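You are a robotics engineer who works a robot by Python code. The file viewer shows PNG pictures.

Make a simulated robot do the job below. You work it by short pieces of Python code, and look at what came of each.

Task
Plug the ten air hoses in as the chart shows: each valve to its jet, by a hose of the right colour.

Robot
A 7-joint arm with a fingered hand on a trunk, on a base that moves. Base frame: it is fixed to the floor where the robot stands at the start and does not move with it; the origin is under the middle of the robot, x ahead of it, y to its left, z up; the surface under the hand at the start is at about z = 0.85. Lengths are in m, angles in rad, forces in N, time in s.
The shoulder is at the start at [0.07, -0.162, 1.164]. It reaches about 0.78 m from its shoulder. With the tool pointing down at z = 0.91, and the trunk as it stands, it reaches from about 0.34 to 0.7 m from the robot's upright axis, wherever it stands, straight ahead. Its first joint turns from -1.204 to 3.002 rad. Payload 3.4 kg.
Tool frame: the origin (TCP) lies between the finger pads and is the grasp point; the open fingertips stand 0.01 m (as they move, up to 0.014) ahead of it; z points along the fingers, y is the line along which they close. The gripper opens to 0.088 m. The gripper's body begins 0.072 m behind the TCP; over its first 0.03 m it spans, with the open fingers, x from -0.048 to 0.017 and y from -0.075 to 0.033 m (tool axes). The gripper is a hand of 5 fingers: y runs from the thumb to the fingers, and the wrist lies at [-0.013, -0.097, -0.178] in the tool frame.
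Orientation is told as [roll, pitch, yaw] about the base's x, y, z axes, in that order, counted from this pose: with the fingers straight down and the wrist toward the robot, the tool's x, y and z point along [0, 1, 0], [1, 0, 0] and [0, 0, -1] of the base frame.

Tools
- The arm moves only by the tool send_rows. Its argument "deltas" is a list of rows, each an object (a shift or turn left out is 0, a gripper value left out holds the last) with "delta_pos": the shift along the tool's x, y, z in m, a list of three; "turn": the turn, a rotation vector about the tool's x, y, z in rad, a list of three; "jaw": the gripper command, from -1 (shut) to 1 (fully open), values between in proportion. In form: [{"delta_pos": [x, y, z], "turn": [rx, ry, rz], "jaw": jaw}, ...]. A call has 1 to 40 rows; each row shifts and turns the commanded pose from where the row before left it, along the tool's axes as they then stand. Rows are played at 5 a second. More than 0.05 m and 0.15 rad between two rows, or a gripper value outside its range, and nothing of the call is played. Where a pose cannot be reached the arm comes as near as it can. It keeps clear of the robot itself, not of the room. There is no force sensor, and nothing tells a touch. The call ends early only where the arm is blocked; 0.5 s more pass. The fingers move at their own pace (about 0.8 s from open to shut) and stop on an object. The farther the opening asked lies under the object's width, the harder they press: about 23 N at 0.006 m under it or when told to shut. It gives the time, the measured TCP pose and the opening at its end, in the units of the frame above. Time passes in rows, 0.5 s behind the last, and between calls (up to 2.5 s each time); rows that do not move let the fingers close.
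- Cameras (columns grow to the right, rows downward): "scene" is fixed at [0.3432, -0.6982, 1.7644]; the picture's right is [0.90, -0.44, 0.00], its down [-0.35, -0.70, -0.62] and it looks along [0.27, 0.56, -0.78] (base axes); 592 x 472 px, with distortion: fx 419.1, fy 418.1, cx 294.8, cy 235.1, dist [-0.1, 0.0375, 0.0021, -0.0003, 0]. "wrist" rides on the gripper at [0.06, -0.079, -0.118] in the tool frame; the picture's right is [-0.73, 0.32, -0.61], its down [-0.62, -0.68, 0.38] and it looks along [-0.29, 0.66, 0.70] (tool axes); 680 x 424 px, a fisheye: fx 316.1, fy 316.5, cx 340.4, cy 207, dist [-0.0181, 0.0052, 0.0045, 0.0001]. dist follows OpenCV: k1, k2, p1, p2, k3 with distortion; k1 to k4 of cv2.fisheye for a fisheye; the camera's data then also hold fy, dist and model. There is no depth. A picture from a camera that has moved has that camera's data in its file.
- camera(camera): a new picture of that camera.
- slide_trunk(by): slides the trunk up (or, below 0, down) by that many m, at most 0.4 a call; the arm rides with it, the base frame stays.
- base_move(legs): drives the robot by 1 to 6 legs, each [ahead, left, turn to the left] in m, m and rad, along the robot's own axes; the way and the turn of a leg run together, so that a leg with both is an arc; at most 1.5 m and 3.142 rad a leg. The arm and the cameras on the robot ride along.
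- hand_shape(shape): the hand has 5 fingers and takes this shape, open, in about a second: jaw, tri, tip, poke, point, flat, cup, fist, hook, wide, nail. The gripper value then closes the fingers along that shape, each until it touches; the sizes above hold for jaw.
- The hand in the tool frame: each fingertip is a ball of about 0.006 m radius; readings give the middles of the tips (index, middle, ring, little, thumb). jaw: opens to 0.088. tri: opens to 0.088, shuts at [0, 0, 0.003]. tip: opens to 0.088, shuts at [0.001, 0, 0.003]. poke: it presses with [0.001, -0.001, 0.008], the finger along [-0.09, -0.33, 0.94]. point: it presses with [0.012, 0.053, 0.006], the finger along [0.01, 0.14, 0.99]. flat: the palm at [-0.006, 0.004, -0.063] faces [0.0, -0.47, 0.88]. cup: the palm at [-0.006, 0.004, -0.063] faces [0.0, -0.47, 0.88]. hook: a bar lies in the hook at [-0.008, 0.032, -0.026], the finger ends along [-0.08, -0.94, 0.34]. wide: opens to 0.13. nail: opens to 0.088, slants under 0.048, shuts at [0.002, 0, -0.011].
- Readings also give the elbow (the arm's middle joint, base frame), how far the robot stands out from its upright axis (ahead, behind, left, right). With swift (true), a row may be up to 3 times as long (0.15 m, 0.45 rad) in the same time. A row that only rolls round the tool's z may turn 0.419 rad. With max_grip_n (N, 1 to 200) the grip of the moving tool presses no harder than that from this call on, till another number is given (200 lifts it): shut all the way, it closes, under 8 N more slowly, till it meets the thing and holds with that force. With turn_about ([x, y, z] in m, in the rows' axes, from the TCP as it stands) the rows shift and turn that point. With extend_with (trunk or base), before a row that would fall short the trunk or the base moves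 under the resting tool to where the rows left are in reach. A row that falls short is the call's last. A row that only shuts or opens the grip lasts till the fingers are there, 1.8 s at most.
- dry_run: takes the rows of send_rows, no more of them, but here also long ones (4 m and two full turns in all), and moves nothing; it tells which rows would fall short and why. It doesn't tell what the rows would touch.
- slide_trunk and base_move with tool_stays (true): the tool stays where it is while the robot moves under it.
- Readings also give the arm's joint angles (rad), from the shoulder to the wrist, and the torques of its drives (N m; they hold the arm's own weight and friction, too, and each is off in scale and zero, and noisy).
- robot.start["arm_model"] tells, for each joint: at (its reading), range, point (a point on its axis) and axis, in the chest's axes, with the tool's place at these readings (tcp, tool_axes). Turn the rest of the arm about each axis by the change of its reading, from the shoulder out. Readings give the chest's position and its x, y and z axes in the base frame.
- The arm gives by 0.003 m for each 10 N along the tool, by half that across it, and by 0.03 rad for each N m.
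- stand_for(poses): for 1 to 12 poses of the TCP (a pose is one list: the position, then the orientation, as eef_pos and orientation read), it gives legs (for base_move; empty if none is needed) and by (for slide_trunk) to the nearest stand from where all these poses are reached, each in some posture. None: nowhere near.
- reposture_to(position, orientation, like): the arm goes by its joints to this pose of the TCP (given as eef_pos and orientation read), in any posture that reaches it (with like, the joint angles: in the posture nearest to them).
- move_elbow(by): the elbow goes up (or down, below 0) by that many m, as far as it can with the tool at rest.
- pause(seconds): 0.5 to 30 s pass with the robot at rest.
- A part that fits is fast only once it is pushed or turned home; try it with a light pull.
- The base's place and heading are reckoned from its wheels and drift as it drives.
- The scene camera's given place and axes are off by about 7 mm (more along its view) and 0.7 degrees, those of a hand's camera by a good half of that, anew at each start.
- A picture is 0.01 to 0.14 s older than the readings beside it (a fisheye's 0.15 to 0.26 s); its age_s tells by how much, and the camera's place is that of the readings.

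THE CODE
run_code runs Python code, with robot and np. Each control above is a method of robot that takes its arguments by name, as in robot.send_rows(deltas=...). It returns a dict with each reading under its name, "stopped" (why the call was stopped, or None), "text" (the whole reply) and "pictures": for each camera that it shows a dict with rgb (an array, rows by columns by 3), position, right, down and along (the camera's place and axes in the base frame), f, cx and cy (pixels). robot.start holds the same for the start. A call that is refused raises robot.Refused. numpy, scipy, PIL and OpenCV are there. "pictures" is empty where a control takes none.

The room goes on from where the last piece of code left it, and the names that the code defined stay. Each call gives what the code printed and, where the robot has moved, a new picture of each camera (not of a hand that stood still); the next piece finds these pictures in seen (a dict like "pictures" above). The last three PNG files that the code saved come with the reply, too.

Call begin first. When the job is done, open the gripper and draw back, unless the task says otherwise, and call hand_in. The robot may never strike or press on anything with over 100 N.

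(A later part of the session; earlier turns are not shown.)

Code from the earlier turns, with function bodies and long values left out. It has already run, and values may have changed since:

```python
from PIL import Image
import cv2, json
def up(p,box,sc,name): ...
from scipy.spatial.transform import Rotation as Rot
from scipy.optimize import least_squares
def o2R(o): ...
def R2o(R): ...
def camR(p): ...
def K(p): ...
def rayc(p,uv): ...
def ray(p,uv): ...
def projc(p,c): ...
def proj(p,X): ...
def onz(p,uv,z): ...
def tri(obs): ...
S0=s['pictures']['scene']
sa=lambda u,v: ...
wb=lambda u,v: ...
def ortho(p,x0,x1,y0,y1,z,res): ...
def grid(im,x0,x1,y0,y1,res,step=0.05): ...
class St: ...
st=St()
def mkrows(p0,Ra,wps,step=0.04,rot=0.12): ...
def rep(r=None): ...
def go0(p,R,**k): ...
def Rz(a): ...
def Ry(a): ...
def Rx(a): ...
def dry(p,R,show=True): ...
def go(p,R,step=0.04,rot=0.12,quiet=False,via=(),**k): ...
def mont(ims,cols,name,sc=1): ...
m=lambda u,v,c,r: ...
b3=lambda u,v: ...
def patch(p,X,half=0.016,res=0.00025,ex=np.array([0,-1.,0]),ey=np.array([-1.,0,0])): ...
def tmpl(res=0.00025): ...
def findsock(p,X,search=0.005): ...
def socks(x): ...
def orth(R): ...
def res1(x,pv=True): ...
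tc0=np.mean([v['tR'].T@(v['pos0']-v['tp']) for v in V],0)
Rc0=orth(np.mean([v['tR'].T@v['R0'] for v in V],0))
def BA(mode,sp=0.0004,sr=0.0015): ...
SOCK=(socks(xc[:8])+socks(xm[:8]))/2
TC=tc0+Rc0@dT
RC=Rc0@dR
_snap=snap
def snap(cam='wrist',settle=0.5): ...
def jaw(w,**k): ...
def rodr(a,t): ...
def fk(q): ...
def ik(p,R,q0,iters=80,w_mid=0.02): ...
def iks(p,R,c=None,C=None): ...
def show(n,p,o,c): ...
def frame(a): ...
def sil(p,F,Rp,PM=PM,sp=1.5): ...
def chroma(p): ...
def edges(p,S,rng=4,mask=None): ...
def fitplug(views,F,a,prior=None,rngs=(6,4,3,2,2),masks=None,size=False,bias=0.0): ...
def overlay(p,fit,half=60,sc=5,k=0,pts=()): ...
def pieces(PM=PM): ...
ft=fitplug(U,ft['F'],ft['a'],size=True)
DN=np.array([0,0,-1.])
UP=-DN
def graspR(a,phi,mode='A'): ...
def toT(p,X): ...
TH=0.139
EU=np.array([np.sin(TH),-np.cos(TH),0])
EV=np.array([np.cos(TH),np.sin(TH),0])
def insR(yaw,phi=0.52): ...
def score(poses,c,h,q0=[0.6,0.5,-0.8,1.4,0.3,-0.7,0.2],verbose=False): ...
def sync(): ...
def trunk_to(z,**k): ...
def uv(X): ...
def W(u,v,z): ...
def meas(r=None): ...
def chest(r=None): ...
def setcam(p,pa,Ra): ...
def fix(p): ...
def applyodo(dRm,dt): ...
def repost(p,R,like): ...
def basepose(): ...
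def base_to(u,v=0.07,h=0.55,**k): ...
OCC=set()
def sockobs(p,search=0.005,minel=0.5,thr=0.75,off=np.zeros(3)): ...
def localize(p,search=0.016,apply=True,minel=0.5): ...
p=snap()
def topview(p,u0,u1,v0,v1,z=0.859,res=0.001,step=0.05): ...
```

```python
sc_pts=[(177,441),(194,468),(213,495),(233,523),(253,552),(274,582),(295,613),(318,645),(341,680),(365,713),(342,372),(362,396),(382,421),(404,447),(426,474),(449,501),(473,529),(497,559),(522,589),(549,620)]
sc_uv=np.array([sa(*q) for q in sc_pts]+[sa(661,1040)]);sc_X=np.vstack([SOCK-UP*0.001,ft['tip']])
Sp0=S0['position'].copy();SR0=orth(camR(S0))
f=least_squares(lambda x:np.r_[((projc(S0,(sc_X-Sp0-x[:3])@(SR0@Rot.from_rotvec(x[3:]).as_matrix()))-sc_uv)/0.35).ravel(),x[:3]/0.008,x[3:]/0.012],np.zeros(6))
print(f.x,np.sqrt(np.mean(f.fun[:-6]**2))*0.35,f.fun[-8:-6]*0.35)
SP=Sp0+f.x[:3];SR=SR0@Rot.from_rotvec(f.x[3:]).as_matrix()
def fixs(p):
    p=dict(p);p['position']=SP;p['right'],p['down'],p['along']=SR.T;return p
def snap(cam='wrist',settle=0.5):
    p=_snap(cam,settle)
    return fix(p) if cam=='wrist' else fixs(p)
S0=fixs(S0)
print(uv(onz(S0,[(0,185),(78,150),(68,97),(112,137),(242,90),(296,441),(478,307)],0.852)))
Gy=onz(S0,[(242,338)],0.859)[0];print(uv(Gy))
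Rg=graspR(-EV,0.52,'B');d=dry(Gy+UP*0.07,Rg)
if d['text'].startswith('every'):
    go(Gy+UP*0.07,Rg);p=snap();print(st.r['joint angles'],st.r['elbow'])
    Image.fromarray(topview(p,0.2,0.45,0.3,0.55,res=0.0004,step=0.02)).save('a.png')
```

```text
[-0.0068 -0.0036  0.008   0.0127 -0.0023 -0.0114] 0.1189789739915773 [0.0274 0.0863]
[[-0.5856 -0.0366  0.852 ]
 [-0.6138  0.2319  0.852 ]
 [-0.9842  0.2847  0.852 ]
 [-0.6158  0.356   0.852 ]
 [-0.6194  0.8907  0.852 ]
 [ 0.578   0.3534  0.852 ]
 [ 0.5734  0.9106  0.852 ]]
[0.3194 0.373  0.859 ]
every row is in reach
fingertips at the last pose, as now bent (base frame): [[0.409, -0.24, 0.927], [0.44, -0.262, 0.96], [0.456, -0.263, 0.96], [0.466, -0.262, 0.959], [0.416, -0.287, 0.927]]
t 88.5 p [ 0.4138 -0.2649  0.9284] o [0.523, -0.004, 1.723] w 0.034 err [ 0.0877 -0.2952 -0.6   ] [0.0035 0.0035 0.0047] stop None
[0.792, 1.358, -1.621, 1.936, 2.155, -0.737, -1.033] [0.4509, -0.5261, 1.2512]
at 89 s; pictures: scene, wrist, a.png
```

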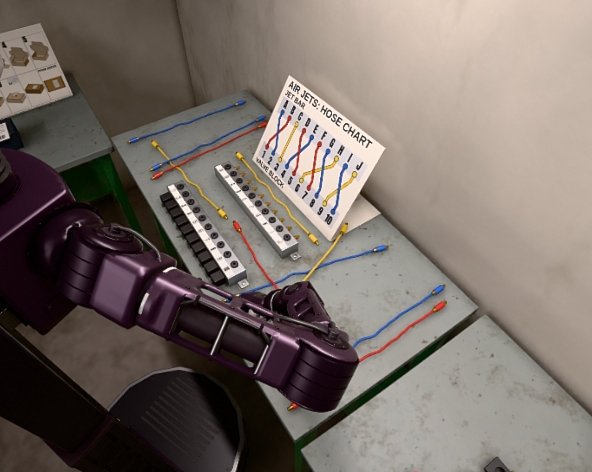

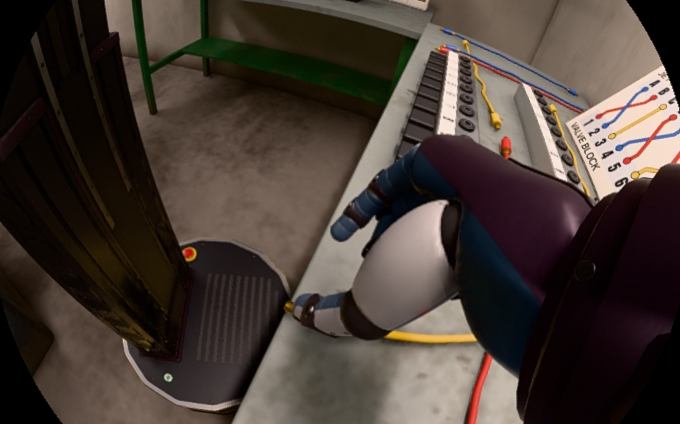

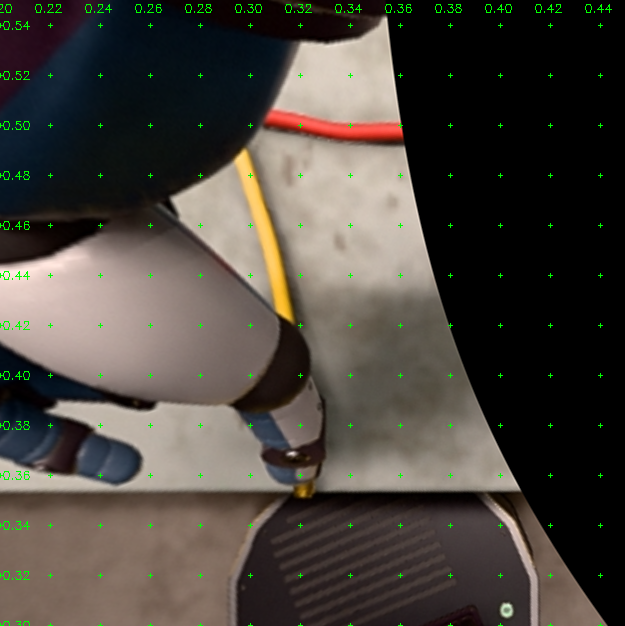

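```python
ZP=0.859
def colmap(im,col):
    im=im.astype(np.float32);r,g,b=im[...,0],im[...,1],im[...,2]
    if col=='y': c=np.minimum(r,g*1.25)-b-25-2*np.maximum(0,r-1.5*g)
    elif col=='r': c=r-np.maximum(g,b)*1.35-10
    else: c=b-r-25
    return np.clip(c/50,0,1)
def findplug(p,G,a,col,rad=0.025,dang=0.5,z=ZP,zs=0.0008):
    res=0.0005;a0=np.arctan2(a[1],a[0]);best=(-1e9,)
    g=np.arange(-44,45)*res;A,B=np.meshgrid(g,g[20:-20])
    for an in a0+np.arange(-dang,dang+1e-6,0.08):
        ex=np.array([np.cos(an),np.sin(an),0]);ey=np.cross(ex,UP)
        c=np.array([G[0],G[1],z]);vd=c-p['position'];vd/=np.linalg.norm(vd);wd=1/max(0.4,abs(vd[2])/np.hypot(vd[2],vd@ey))
        Tm=np.where((abs(A)<0.013)&(abs(B)<0.007*wd),1.,-0.6);Tm[(A<-0.013)&(abs(B)<0.004*wd)]=0.2;Tm[(A>0.013)&(abs(B)<0.004*wd)]=0
        im=colmap(patch(p,c,half=rad+0.022,res=res,ex=ex,ey=ey),col)
        cc=cv2.matchTemplate(im,Tm.astype(np.float32),cv2.TM_CCORR);i,j=np.unravel_index(cc.argmax(),cc.shape);n=(im.shape[0]-1)/2
        if cc[i,j]>best[0]: best=(cc[i,j],c+(j+44-n)*res*ex+(i+24-n)*res*ey,ex)
    f=fitplug([p],best[1]+0.013*best[2],best[2],prior=lambda F,a:np.array([(F[2]-0.013*a[2]-z)/zs,(a[2]-0.02)/0.03]))
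    print('plug uv',uv(f['F']),'dir',uv(f['a']),'n',f['n'],'rms',round(f['rms'],2),'score',int(best[0]))
    return f
def lookpose(G,Rg,mode='B'):
    s_=np.cross(DN,Rg[:,1]) ; s_=s_*np.sign(s_@Rg[:,2])
    return G+0.035*UP-0.03*s_-0.012*Rg[:,1]
go(lookpose(Gy,Rg),Rg);p=snap()
fy=findplug(p,Gy,-EV,'y');Image.fromarray(overlay(p,fy,80,4)).save('a.png')
```

```text
t 89.8 p [ 0.4462 -0.2731  0.8952] o [0.526, -0.003, 1.72] w 0.034 err [ 1.1458 -0.7447  1.2   ] [0.0021 0.0064 0.0017] stop None
plug uv [0.3229 0.3657 0.8591] dir [-0.0093 -0.9987 -0.0508] n 108 rms 0.43 score 1576
at 90 s; pictures: scene, wrist, a.png
```

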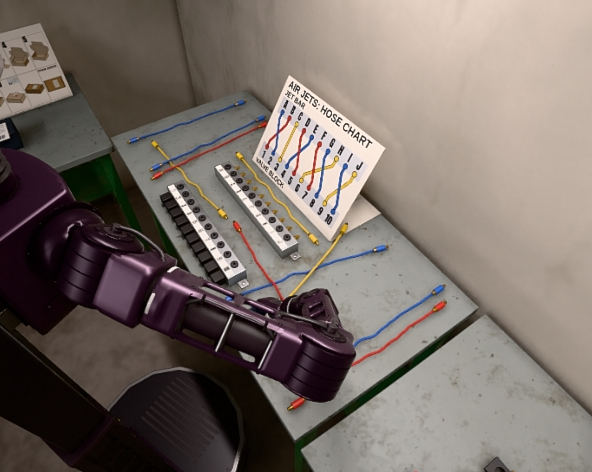

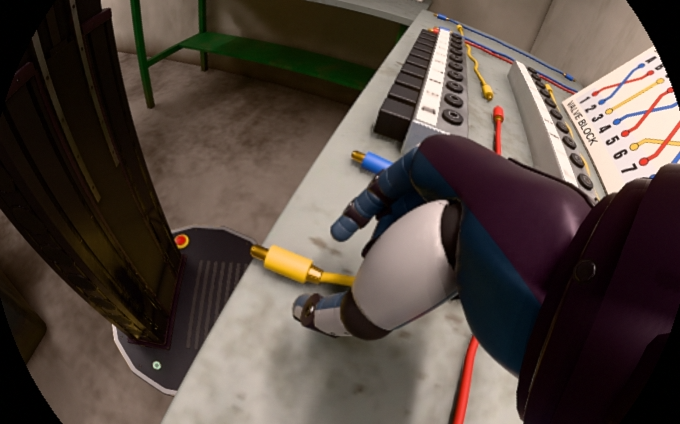

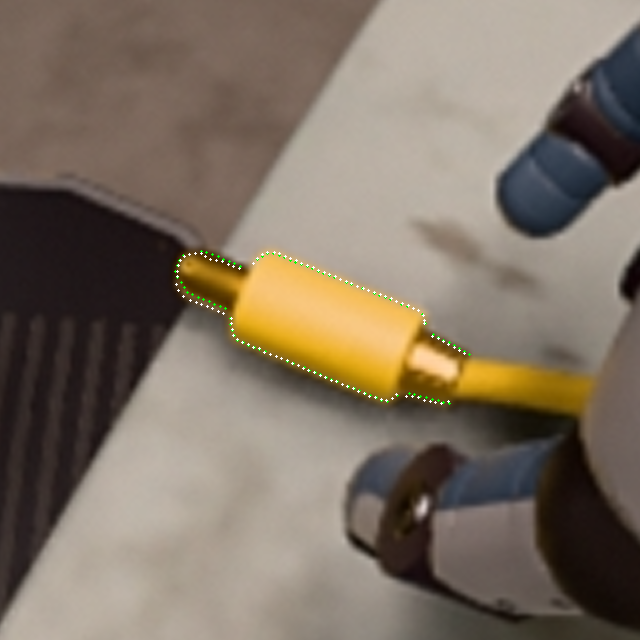

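```python
def settle(tol=0.0005,n=2):
    # nudge the command until the reading is at the aim
    tgt=st.p.copy()
    for i in range(n):
        p,R=meas();e=tgt-p
        if np.linalg.norm(e)<tol: break
        st.r=robot.send_rows(deltas=[{'delta_pos':(st.R.T@e).tolist()}])
def inhand(p,Ft,at,ys=0.001,ays=0.06,rngs=(8,6,4,3,2,2)):
    tips=np.array(p['r']['fingertips']);c=(tips[0]+tips[4])/2
    def pr(F,a):
        Ft_=toT(p,F);at_=p['fR'].T@a;g=Ft_+at_*((c-Ft_)@at_)
        return np.array([(g[1]-c[1])/ys,at_[1]/ays])
    f=fitplug([p],p['fp']+p['fR']@Ft,p['fR']@at,prior=pr,rngs=rngs)
    f['Ft']=toT(p,f['F']);f['at']=p['fR'].T@f['a'];f['tt']=toT(p,f['tip'])
    g=f['Ft']+f['at']*((c-f['Ft'])@f['at'])
    print('inhand tip',np.round(f['tt']*1000,1),'axis',np.round(f['at'],3),'phi',round(np.degrees(np.arctan2(f['at'][2],f['at'][0])),1),'pinch back',round((f['Ft']-g)@f['at']*1000,1),'off',np.round((g-c)*1000,1),'n',f['n'],'rms',round(f['rms'],2),'w',p['r']['grip_width'])
    return f
Rg=graspR(fy['a'],0.52,'B');G=fy['F']-0.016*fy['a'];G[2]=ZP;Pg=G-0.003*Rg[:,2]
go(Pg+UP*0.02,Rg,step=0.02);go(Pg+UP*0.0005,Rg,step=0.007);seq=[snap()]
jaw(0.0);seq.append(snap())
go(Pg+UP*0.04,Rg,step=0.008);seq.append(snap())
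Ft=toT(seq[0],fy['F']);at=seq[0]['fR'].T@fy['a'];ims=[]
for p in seq:
    f2=inhand(p,Ft,at);Ft,at=f2['Ft'],f2['at'];tips=np.array(p['r']['fingertips']);print(tips[[0,4]].ravel())
    ims.append(overlay(p,f2,65,4,pts=p['fp']+tips[[0,4]]@p['fR'].T))
mont(ims,3,'a.png')
```

```text
t 91.1 p [ 0.4248 -0.2674  0.881 ] o [0.525, -0.005, 1.712] w 0.034 err [ 0.5642 -0.5128 -0.6035] [0.0043 0.0056 0.003 ] stop None
t 92.1 p [ 0.4254 -0.2685  0.8619] o [0.525, -0.005, 1.712] w 0.034 err [ 1.1548 -1.6179 -0.2035] [0.0043 0.0056 0.003 ] stop None
t 96.4 p [ 0.424  -0.2663  0.9016] o [0.521, -0.004, 1.713] w 0.0 err [-0.3263  0.5949 -0.0035] [0.0038 0.0015 0.004 ] stop None
inhand tip [24.8  1.2 19.8] axis [0.78  0.064 0.623] phi 38.6 pinch back 17.6 off [ 1.5  0.  -1.8] n 131 rms 0.27 w 0.034
[ 0.      0.0223  0.0027  0.     -0.0239  0.0033]
inhand tip [ 26.5 -10.1  12.2] axis [ 0.944 -0.278  0.179] phi 10.7 pinch back 16.2 off [-1.1 -0.7  4.7] n 93 rms 0.42 w 0.0059
[ 0.001   0.0083  0.0035  0.0003 -0.0112  0.0012]
inhand tip [27.  -3.2 12.3] axis [ 0.982 -0.     0.187] phi 10.7 pinch back 17.0 off [-2.1 -0.  11. ] n 0 rms 9 w 0.0
[ 0.0056 -0.014  -0.005  -0.0049  0.0076 -0.0033]
at 98 s; pictures: scene, wrist, a.png
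```

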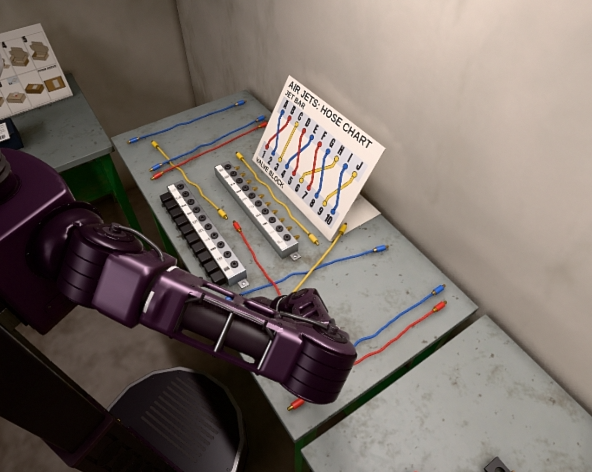

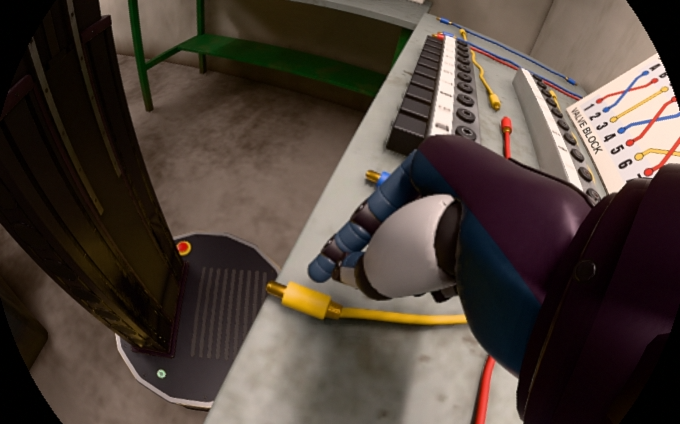

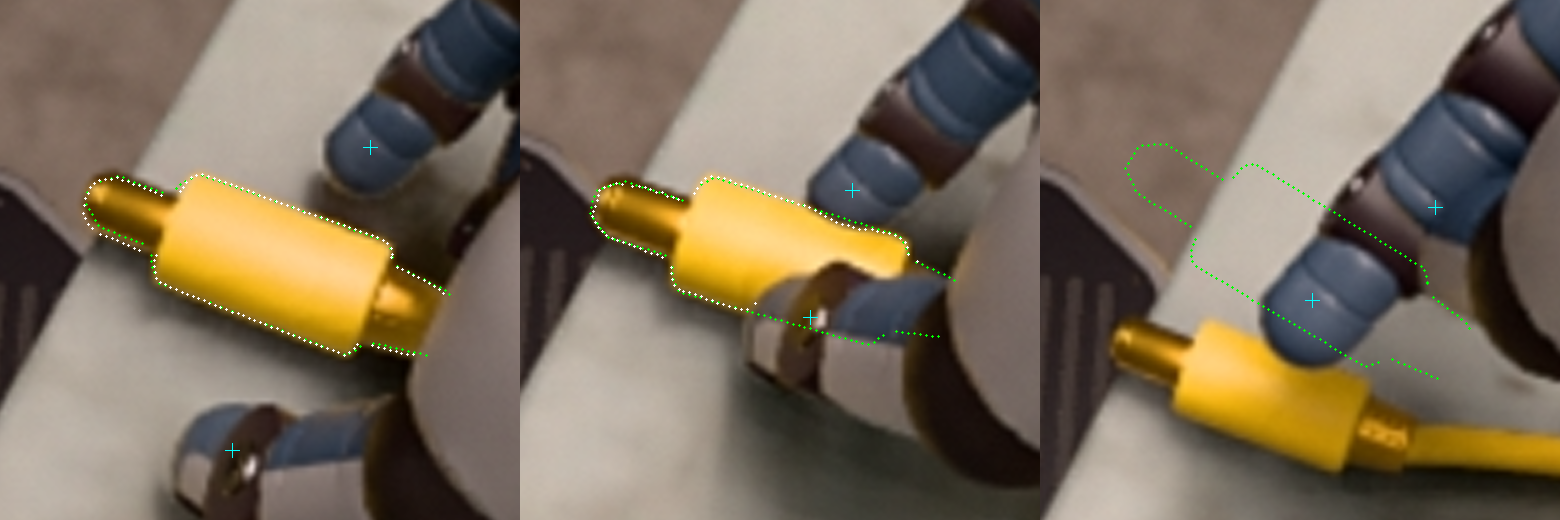

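```python
jaw(0.034)
go(lookpose(G,Rg),Rg,quiet=True);p=snap();fy=findplug(p,G,fy['a'],'y')
Rg=graspR(fy['a'],0.52,'B');G=fy['F']-0.016*fy['a'];G[2]=ZP;Pg=G-0.003*Rg[:,2]
go(Pg+UP*0.02,Rg,step=0.02,quiet=True)
ims=[]
for dz in (0.004,0.002,0,-0.001,-0.002,-0.003,-0.004,-0.005):
    go(Pg+UP*dz,Rg,step=0.007,quiet=True);p=snap();tips=np.array(p['r']['fingertips']);tw=p['fp']+tips@p['fR'].T
    print(dz,np.round((p['tp']-st.p)*1000,1),np.round((p['fp']-st.p)*1000,1),np.round(tw[:,2],4),tips[[0,4]].ravel(),p['r']['joint torques'])
    ims.append(cv2.resize(p['rgb'][200:330,260:390],None,fx=3.4,fy=3.4,interpolation=cv2.INTER_CUBIC))
mont(ims,4,'a.png')
```

```text
plug uv [0.3285 0.3642 0.8597] dir [ 0.0094 -0.999  -0.0432] n 106 rms 0.34 score 1565
0.004 [ 0.2 -0.3  2.2] [-0.  -0.5  1.9] [0.8652 0.8982 0.8978 0.8983 0.8653] [-0.0001  0.0218  0.0026 -0.0003 -0.0237  0.0024] [6.63, 7.23, 2.08, 1.23, 0.35, -0.37, 0.02]
0.002 [-0.2 -1.6  1.4] [-0.4 -1.2  1.5] [0.8628 0.8958 0.8954 0.8959 0.8629] [-0.0001  0.0218  0.0026 -0.0003 -0.0237  0.0024] [6.46, 6.91, 2.11, 1.29, 0.36, -0.37, 0.03]
0 [ 1.2 -0.9  0.8] [ 0.7 -0.5  0.3] [0.8596 0.8927 0.8923 0.8928 0.8598] [-0.0001  0.0218  0.0026 -0.0003 -0.0237  0.0024] [6.43, 7.03, 2.0, 1.34, 0.31, -0.37, 0.03]
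-0.001 [ 0.1 -1.   0.2] [-0.1 -0.1  0.9] [0.8592 0.8922 0.8918 0.8923 0.8593] [-0.0001  0.0218  0.0026 -0.0003 -0.0237  0.0024] [6.12, 7.1, 2.15, 1.27, 0.31, -0.39, 0.04]
-0.002 [ 2.1 -2.2  1.6] [ 0.7 -1.1  0.9] [0.8581 0.8912 0.8909 0.8914 0.8583] [-0.0001  0.0218  0.0026 -0.0003 -0.0237  0.0024] [6.33, 6.54, 1.61, 1.06, 0.18, -0.35, 0.0]
-0.003 [ 1.6 -0.5  1.2] [ 0.9 -0.2  1.3] [0.8567 0.8906 0.8902 0.8908 0.8581] [ 0.0003  0.0232  0.0037  0.0003 -0.0236  0.0023] [5.18, 6.43, 1.17, 0.54, 0.1, -0.18, -0.07]
-0.004 [ 1.5 -0.4  2.2] [ 0.8 -0.1  2.3] [0.8568 0.8906 0.8902 0.8908 0.8581] [ 0.0003  0.0232  0.0037  0.0003 -0.0236  0.0023] [5.04, 6.27, 1.06, 0.03, -0.18, 0.19, -0.12]
-0.005 [ 1.7 -0.6  3.1] [ 1.  -0.4  3.1] [0.8566 0.8905 0.8901 0.8906 0.859 ] [ 0.0003  0.0232  0.0037  0.0019 -0.024   0.002 ] [4.53, 5.65, 0.53, 0.01, -0.3, 0.34, -0.19]
at 112 s; pictures: scene, wrist, a.png
```

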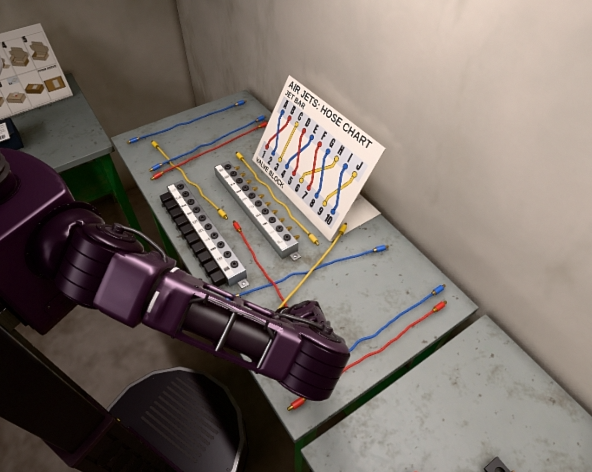

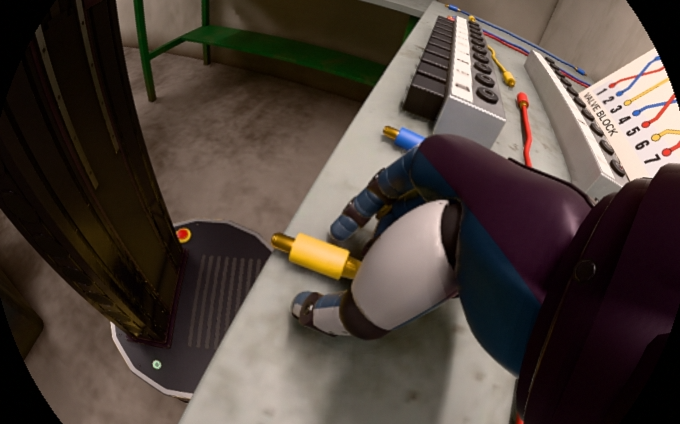

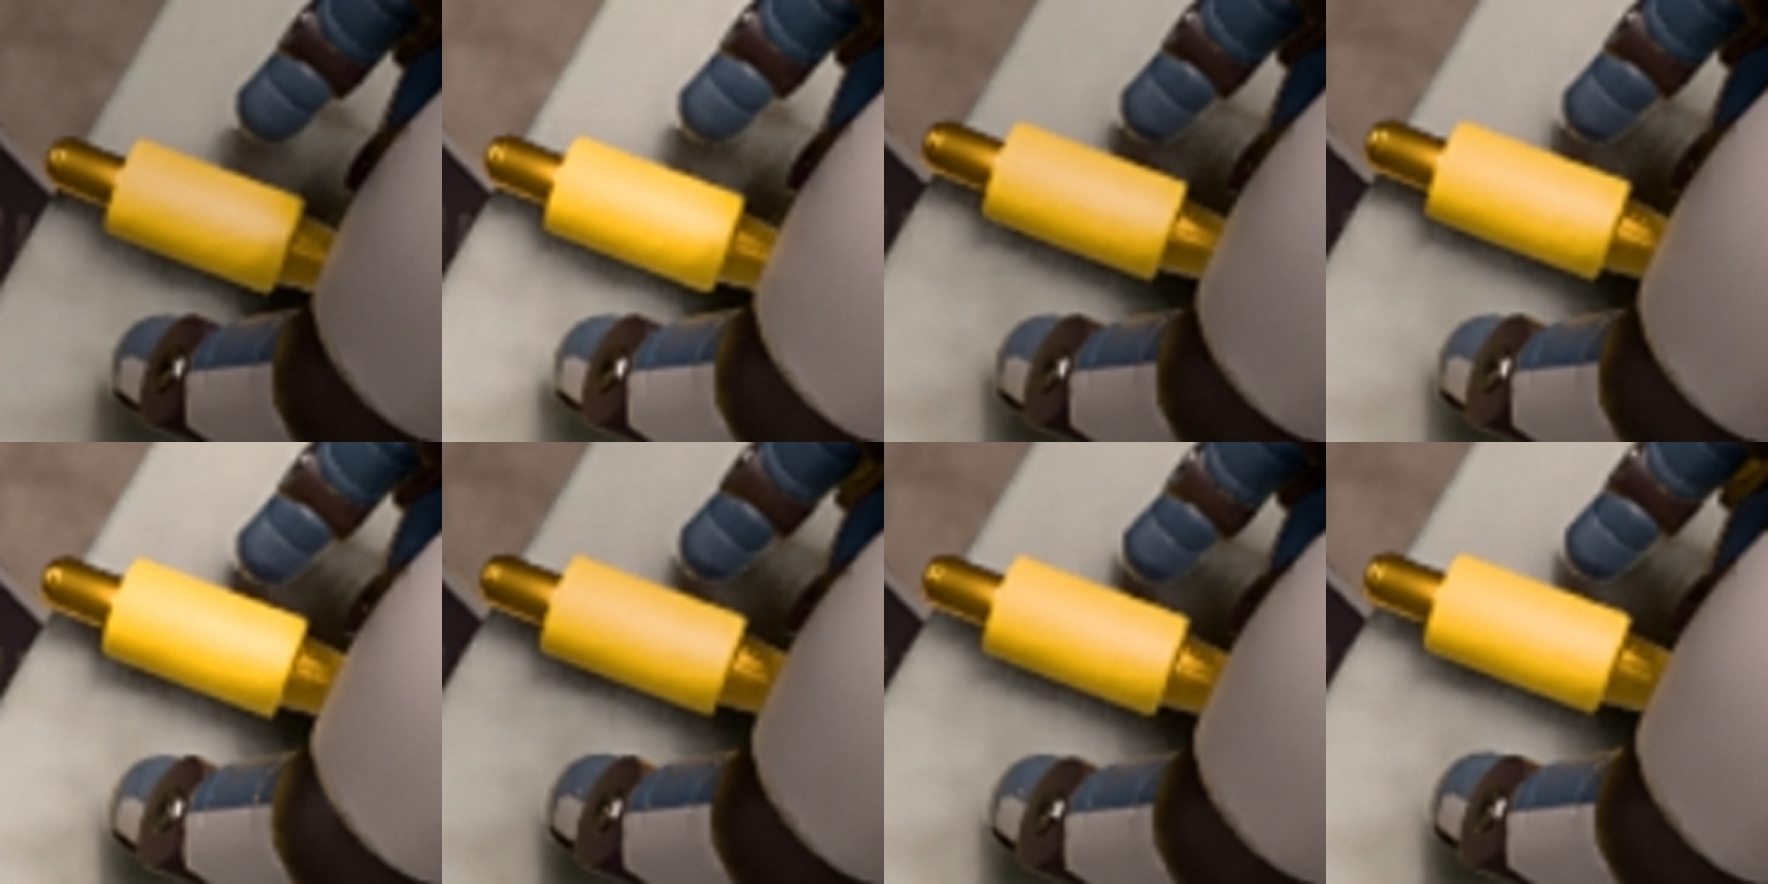

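```python
go(Pg+UP*0.001,Rg,step=0.007,quiet=True);p=snap()
f=fitplug([p],fy['F'],fy['a'],prior=lambda F,a:np.array([(F[2]-0.013*a[2]-0.8583)/0.0001,a[2]/0.02]))
print(toT(p,f['F']-0.016*f['a'])*1000,p['fR'].T@f['a'])
ey=toT(p,f['F']-0.016*f['a'])[1]
Pg=Pg+Rg[:,1]*ey
go(Pg+UP*0.001,Rg,quiet=True);go(Pg-UP*0.0022,Rg);print(st.r['joint torques'])
seq=[snap()]
jaw(0.0,max_grip_n=12);seq.append(snap());print(st.r['grip_width'],st.r['fingertips'][0],st.r['fingertips'][4])
seq.append(snap(settle=3));print(st.r['grip_width'],st.r['fingertips'][0],st.r['fingertips'][4])
go(Pg+UP*0.02,Rg,step=0.008);seq.append(snap());print(st.r['grip_width'],st.r['fingertips'][0],st.r['fingertips'][4])
seq.append(snap(settle=5));print(st.r['grip_width'],st.r['fingertips'][0],st.r['fingertips'][4])
def crop(p,sc=3.4,box=(255,195,385,325)): return cv2.resize(p['rgb'][box[1]:box[3],box[0]:box[2]],None,fx=sc,fy=sc,interpolation=cv2.INTER_CUBIC)
mont([crop(p) for p in seq],3,'a.png')
```

```text
[0.3573 0.5247 4.1901] [ 0.853  -0.0148  0.5217]
t 113.6 p [ 0.4251 -0.272   0.8608] o [0.516, 0.001, 1.726] w 0.0345 err [ 1.6599 -0.2473  1.3965] [-0.0004 -0.0041 -0.0017] stop None
[5.21, 5.91, 1.62, 0.56, 0.13, -0.35, -0.04]
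0.0086 [0.0014, 0.0095, 0.0036] [0.0008, -0.0131, 0.003]
0.0086 [0.0021, 0.0087, 0.0039] [0.0024, -0.0133, 0.0023]
t 119.5 p [ 0.4241 -0.2734  0.8815] o [0.516, 0.001, 1.726] w 0.01 err [ 0.648  -1.6387 -0.1035] [-0.0004 -0.0041 -0.0017] stop None
0.0101 [0.0008, 0.0104, 0.0031] [0.0024, -0.0129, 0.002]
0.0106 [0.0008, 0.0104, 0.0031] [0.0016, -0.0131, 0.0022]
at 125 s; pictures: scene, wrist, a.png
```

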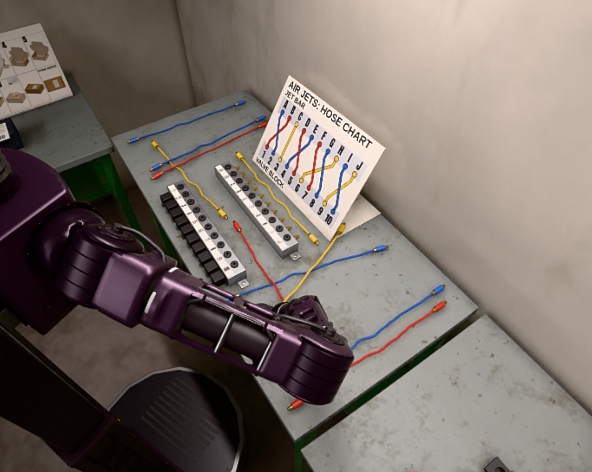

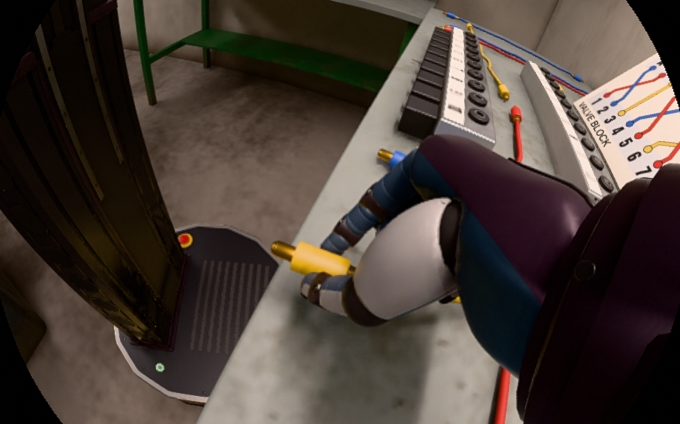

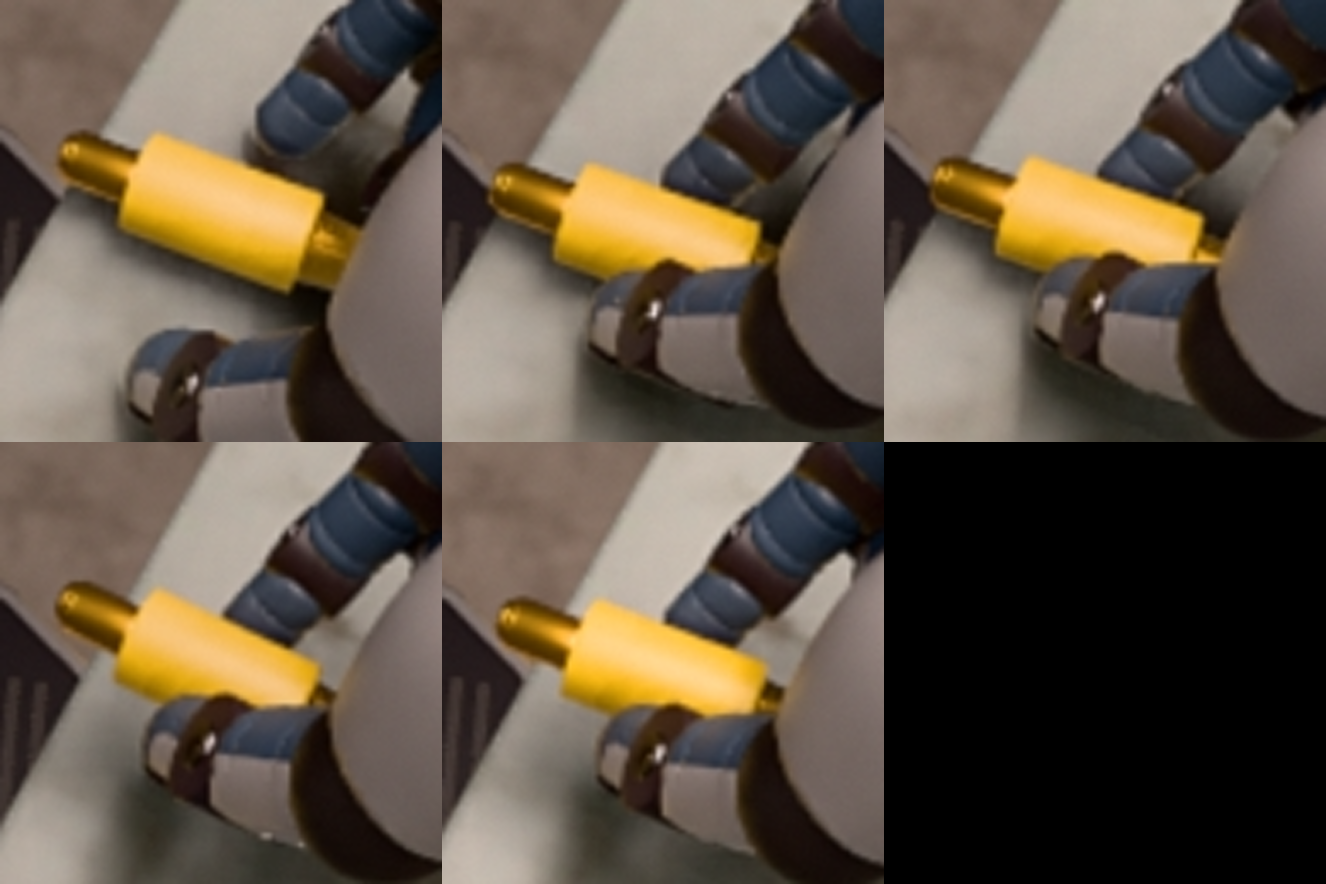

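```python
seq=[snap(settle=5)];print(st.r['grip_width'],st.r['fingertips'][0],st.r['fingertips'][4])
sc=[]
go(W(0.36,0.42,0.96),Rg,step=0.02);seq.append(snap());sc.append(snap('scene',0));print(st.r['grip_width'],st.r['fingertips'][0],st.r['fingertips'][4])
R1=o2R([0,0,TH+1.3]);dry(W(0.38,0.46,1.0),R1)
go(W(0.38,0.46,1.0),R1,step=0.02);seq.append(snap());sc.append(snap('scene',0));print(st.r['grip_width'],st.r['fingertips'][0],st.r['fingertips'][4])
mont([crop(p) for p in seq],3,'a.png')
mont([crop(p,3,(200,170,460,400)) for p in sc],2,'b.png')
```

```text
0.0096 [0.0008, 0.0104, 0.0031] [0.0016, -0.0127, 0.0034]
t 131.7 p [ 0.4677 -0.298   0.96  ] o [0.517, 0.002, 1.726] w 0.0096 err [1.8558 0.3842 0.    ] [-0.0015 -0.0033 -0.0017] stop None
0.0096 [0.0008, 0.0104, 0.0031] [0.0016, -0.0127, 0.0034]
every row is in reach
fingertips at the last pose, as now bent (base frame): [[0.51, -0.299, 0.998], [0.516, -0.312, 1.049], [0.53, -0.316, 1.055], [0.54, -0.318, 1.059], [0.507, -0.322, 0.998]]
t 134.2 p [ 0.5111 -0.3113  1.0006] o [0.004, 0.0, 1.449] w 0.0096 err [2.858  1.2783 0.6   ] [0.0005 0.004  0.0015] stop None
0.0096 [0.0008, 0.0104, 0.0031] [0.0016, -0.0127, 0.0034]
at 135 s; pictures: scene, wrist, a.png, b.png
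```

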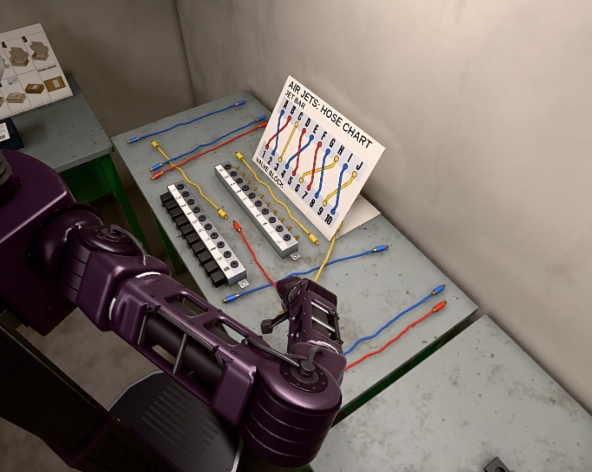

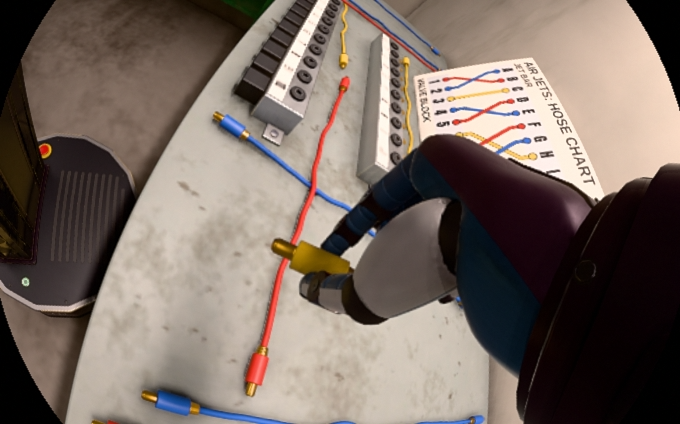

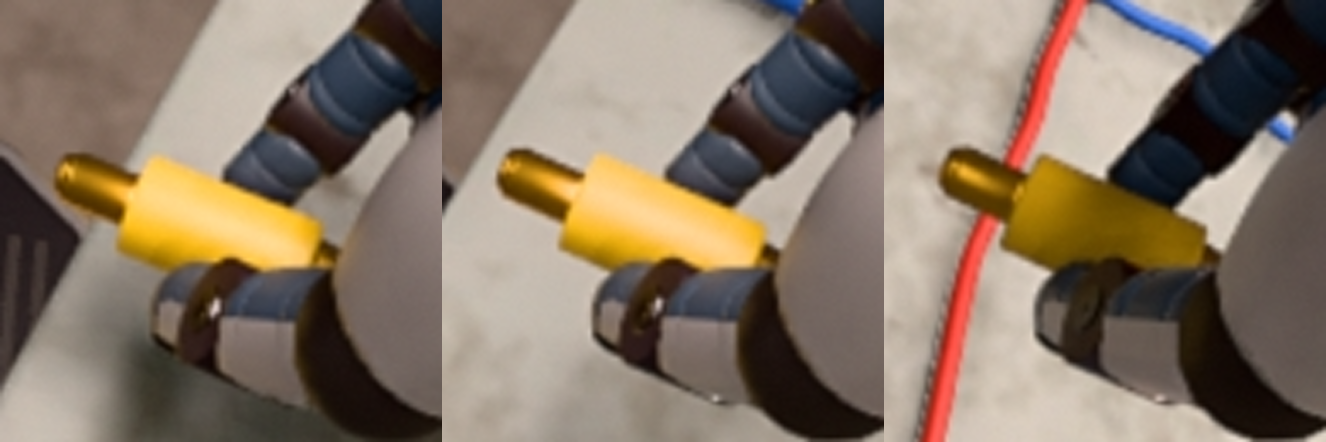

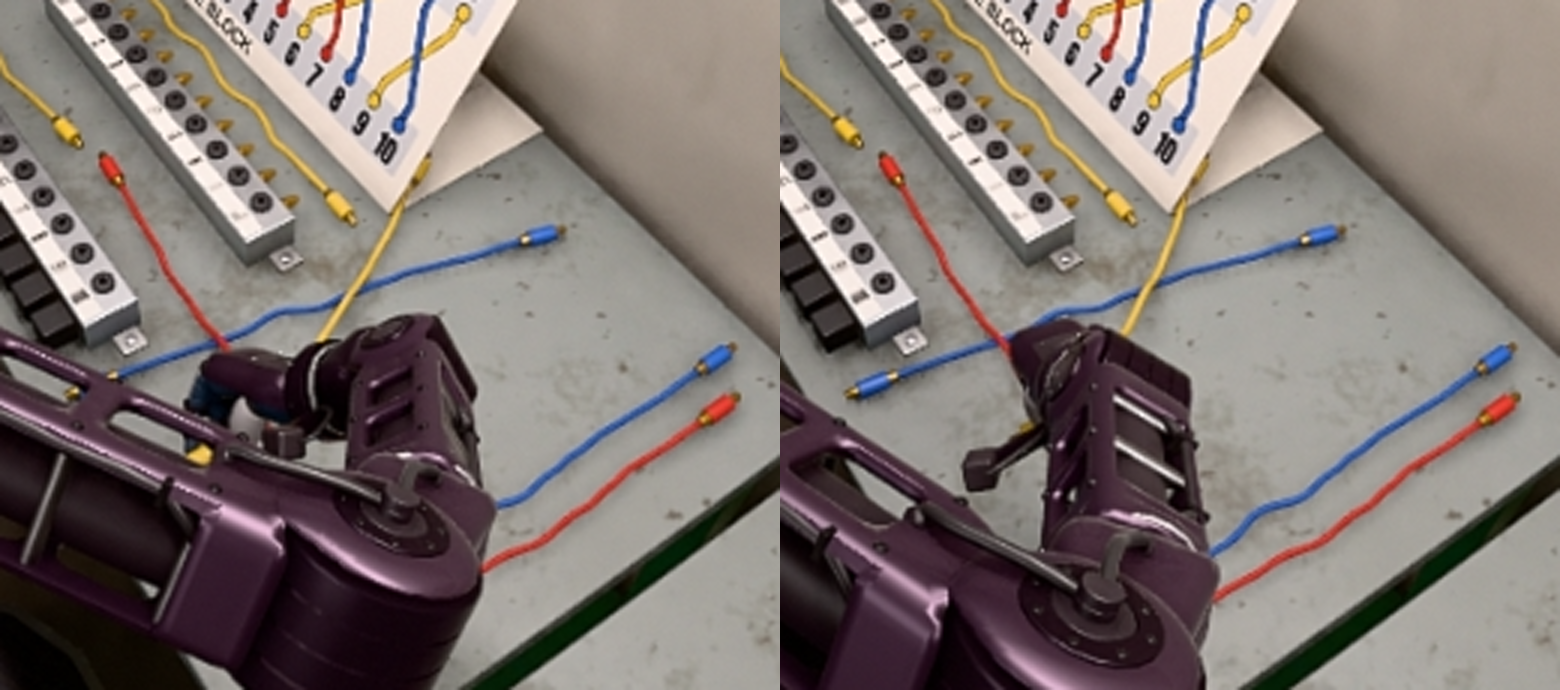

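```python
sc=[]
go(W(0.38,0.36,1.05),R1,step=0.02);sc.append(snap('scene'))
R2=o2R([0,0,TH+0.7])
d=dry(W(0.36,0.40,1.25),R2)
if d['text'].startswith('every'):
    go(W(0.36,0.40,1.25),R2,step=0.02);sc.append(snap('scene'))
print(st.r['joint angles'],st.r['grip_width'])
mont([crop(p,2.5,(150,130,460,430)) for p in sc],2,'b.png')
```

```text
t 136.6 p [ 0.4235 -0.3256  1.0423] o [0.004, 0.0, 1.449] w 0.0096 err [14.3686  0.8804 -7.7   ] [0.0005 0.004  0.0015] stop None
would fall short: row 1 (row 1: joint 4 at its end (1 is at the shoulder); short by 0.203 m and 0.593 rad; the last pose is in reach with the trunk moved by -0.05 m; with extend_with the robot looks for a place from which the rows are in reach)
fingertips at the last pose, as now bent (base frame): [[0.467, -0.289, 1.24], [0.465, -0.304, 1.291], [0.474, -0.314, 1.297], [0.481, -0.322, 1.301], [0.451, -0.307, 1.24]]
[0.806, 2.012, -1.574, 2.517, 1.614, -0.325, -0.656] 0.0096
at 137 s; pictures: scene, wrist, b.png
```

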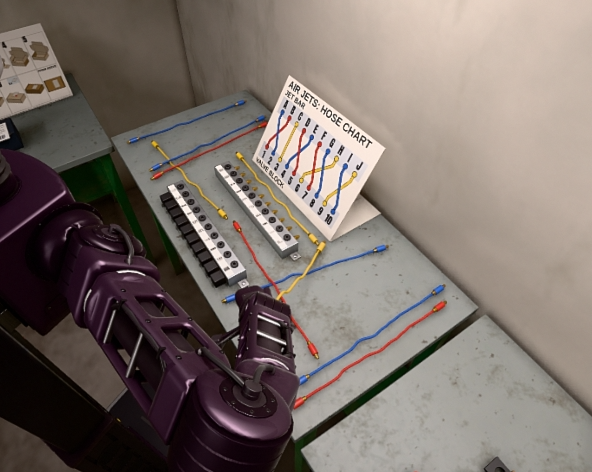

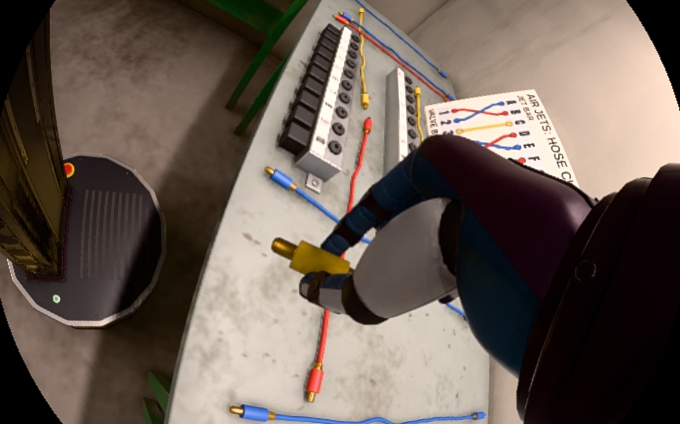

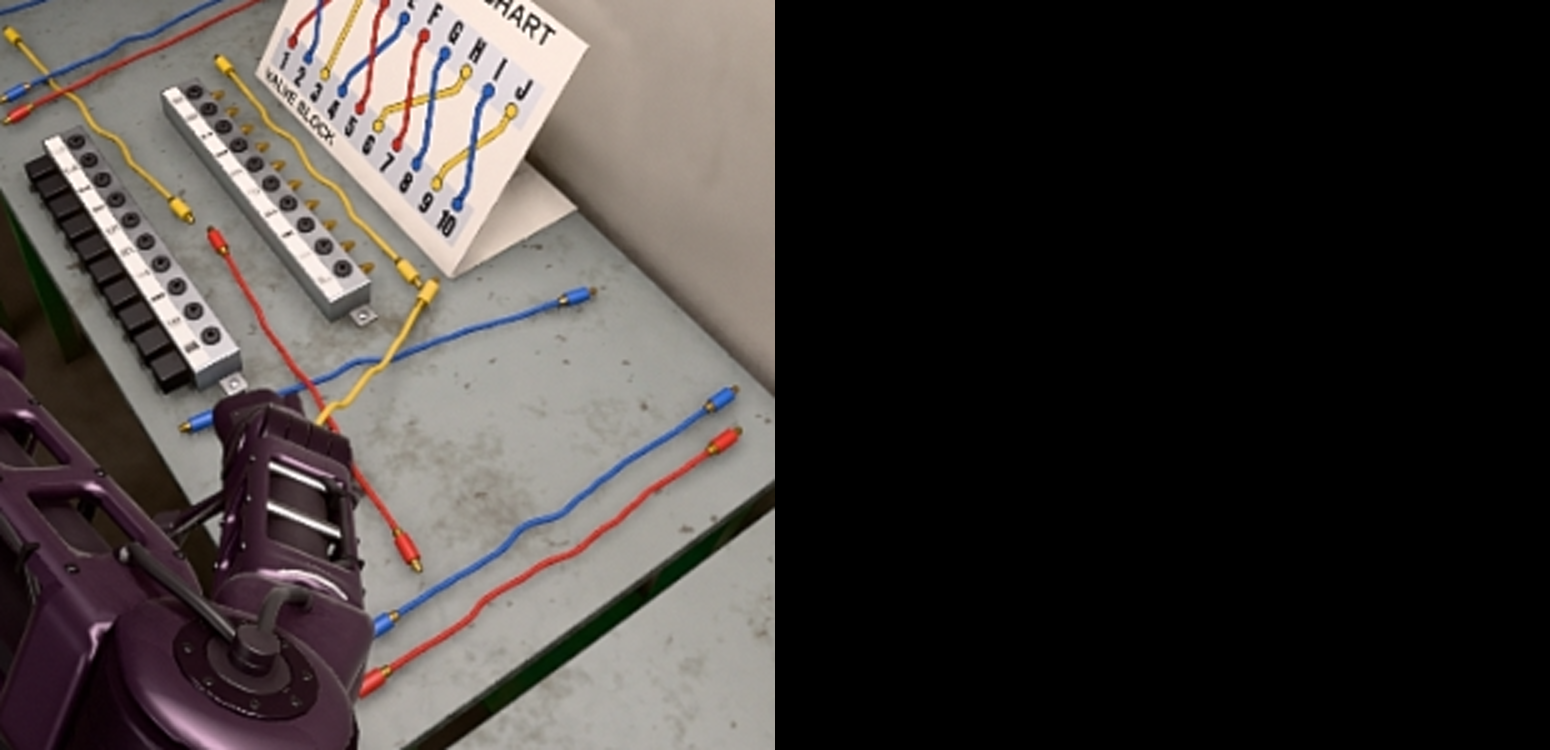

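```python
print(st.r['text'][:600])
st.r=robot.send_rows(deltas=[{}]);rep();sync()
def go(p,R,step=0.04,rot=0.12,quiet=False,via=(),check=True,**k):
    rows=mkrows(st.p,st.R,list(via)+[(p,R)],step,rot)
    if check and len(rows)>2:
        big=mkrows(st.p,st.R,list(via)+[(p,R)],9,9)
        d=robot.dry_run(deltas=big)
        if not d['text'].startswith('every'):
            print('DRY:',d['text'].split('\n')[0]); raise RuntimeError('unreachable')
    for i in range(0,len(rows),40):
        st.r=robot.send_rows(deltas=rows[i:i+40],**k)
        if st.r['stopped']: break
    st.p=np.array(p,float); st.R=R
    pm,Rm=meas()
    if st.r['stopped'] or np.linalg.norm(pm-st.p)>0.008 or np.linalg.norm(Rot.from_matrix(Rm@R.T).as_rotvec())>0.04:
        rep();print('STOPPED/SHORT',st.r['text'][:400]);sync(); raise RuntimeError('stopped')
    if not quiet: print('t',st.r['time_s'],'uvz',uv(pm),'err',np.round((pm-st.p)*1000,1),'w',st.r['grip_width'],'q',np.round(st.r['joint angles'],2))
    return st.r
base_to(0.0,0.06,0.5,tool_stays=True)
sc=[snap('scene')]
go(W(0.36,0.45,1.22),R2,step=0.02);sc.append(snap('scene'))
mont([crop(p,2.5,(150,130,460,430)) for p in sc],2,'b.png')
```

```text
time_s: 137.3
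eef_pos: [0.4234, -0.3231, 1.0422]
orientation: [0.004, 0.0, 1.449]
grip_width: 0.0096
shape: tip
fingertips: [[0.0008, 0.0104, 0.0031], [-0.0071, -0.0018, -0.0484], [-0.0215, -0.0038, -0.0536], [-0.0303, -0.005, -0.058], [0.0016, -0.0127, 0.0034]]
joint angles: [0.806, 2.012, -1.574, 2.517, 1.614, -0.325, -0.656]
joint torques: [0.82, 6.06, 1.85, 1.0, 0.12, 0.28, 0.02]
elbow: [0.3263, -0.5979, 1.39]
trunk travel left (down, up): [-0.805, 0.135]
robot x, y, heading: [0.1053, -0.202, 0.547]
stands out: [0.27, 0.261, 0.261, 0.518]
chest position: [0.099, -0.207, 1.3155]
chest axes:
t 137.6 p [ 0.4236 -0.3255  1.0422] o [0.004, 0.0, 1.449] w 0.0096 err [14.4694  0.9795 -7.8   ] [0.0005 0.004  0.0015] stop None
base u,v,h [0.003 0.051 0.511] stop None
t 145.4 uvz [0.3592 0.4525 1.2211] err [2.4 1.2 1.1] w 0.0096 q [ 0.95  2.3  -1.12  1.91  2.41 -0.93 -0.86]
at 146 s; pictures: scene, wrist, b.png
```

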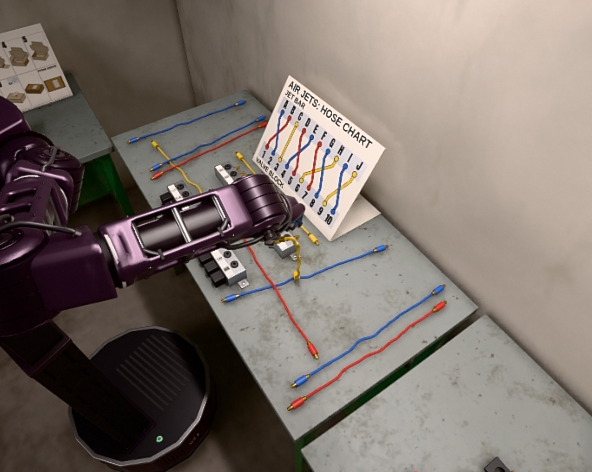

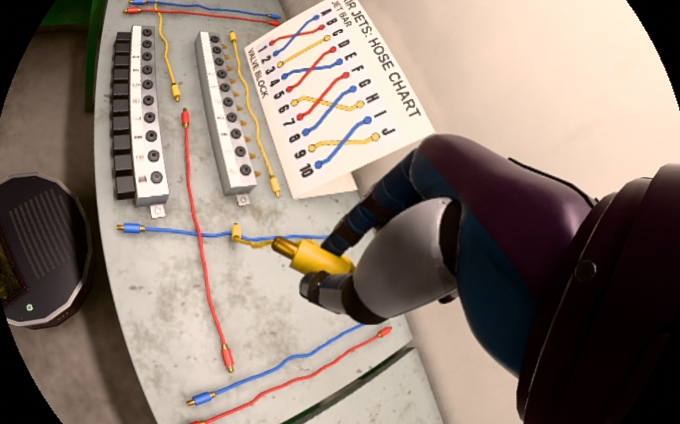

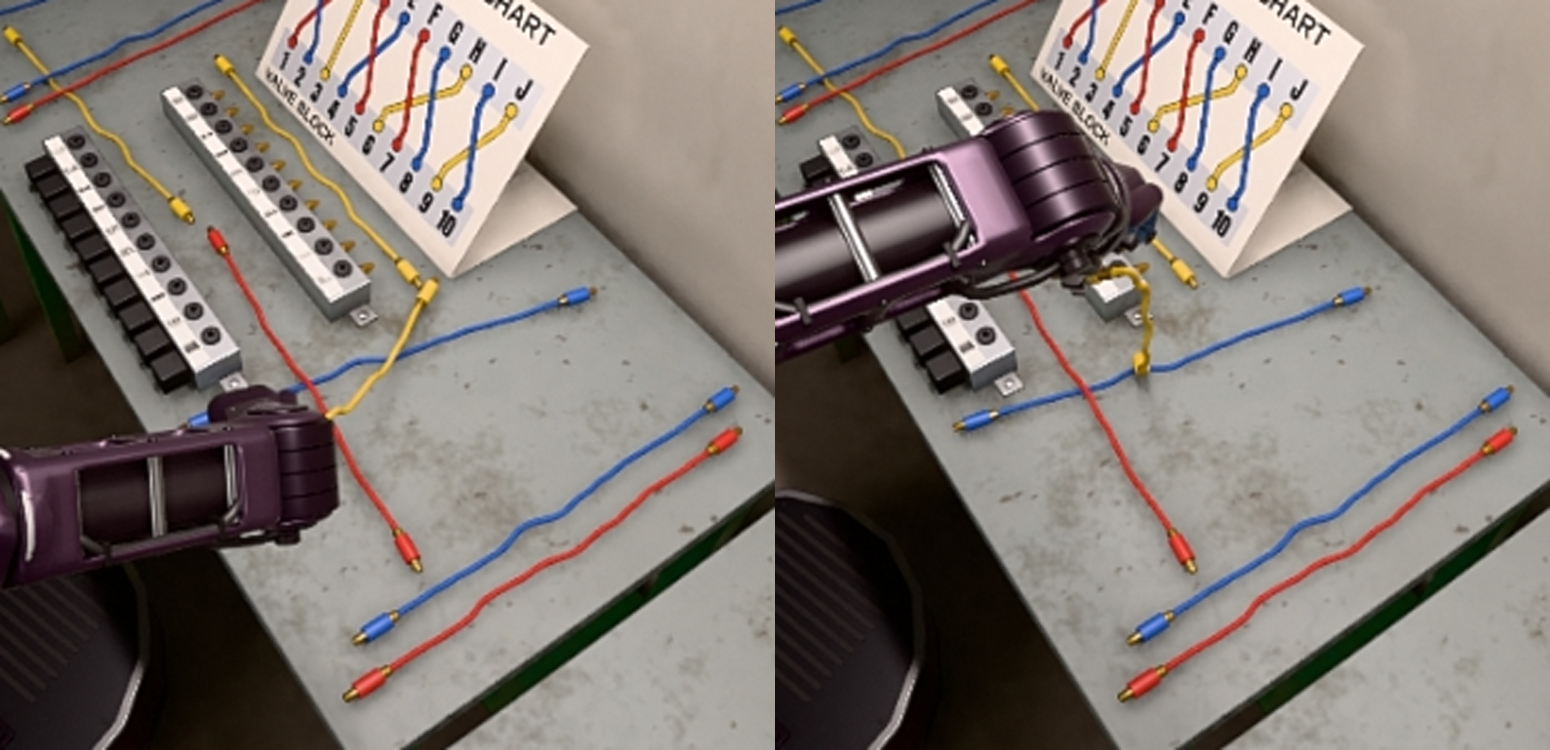

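```python
p=snap();localize(p)
go(W(0.33,0.50,1.30),R2,step=0.02)
st.r=robot.move_elbow(by=-0.25);print(st.r['joint angles'],st.r['elbow'],st.r['stopped'])
R3=insR(0.8)
go(W(0.25,0.50,1.28),R3,step=0.02,rot=0.08);sc=[snap('scene',1.0)];p=snap()
mont([crop(q,2.5,(130,100,460,400)) for q in sc]+[crop(p,5)],2,'b.png')
```

```text
localize n 16 shift mm [0.0566 1.1355] rot -0.0008 rms mm 0.27
t 148.1 uvz [0.3297 0.5008 1.2994] err [ 0.7  0.4 -0.6] w 0.0096 q [ 0.72  2.22 -0.72  1.75  2.44 -1.07 -0.68]
[1.264, 1.948, -0.82, 1.759, 2.04, -1.405, -0.398] [0.2564, -0.4017, 1.3699] None
DRY: would fall short: row 1 (row 1: joint 4 at its end (1 is at the shoulder); short by 0.019 m and 0.244 rad; the last pose is in reach with the trunk moved by -0.1 m; with extend_with the robot looks for a place from which the rows are in reach)
Traceback (most recent call last):
  File "code29", line 6, in <module>
    go(W(0.25,0.50,1.28),R3,step=0.02,rot=0.08);sc=[snap('scene',1.0)];p=snap()
    ~~^^^^^^^^^^^^^^^^^^^^^^^^^^^^^^^^^^^^^^^^^
  File "code28", line 10, in go
    print('DRY:',d['text'].split('\n')[0]); raise RuntimeError('unreachable')
                                            ^^^^^^^^^^^^^^^^^^^^^^^^^^^^^^^^^
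RuntimeError: unreachable
at 150 s; pictures: scene, wrist
```

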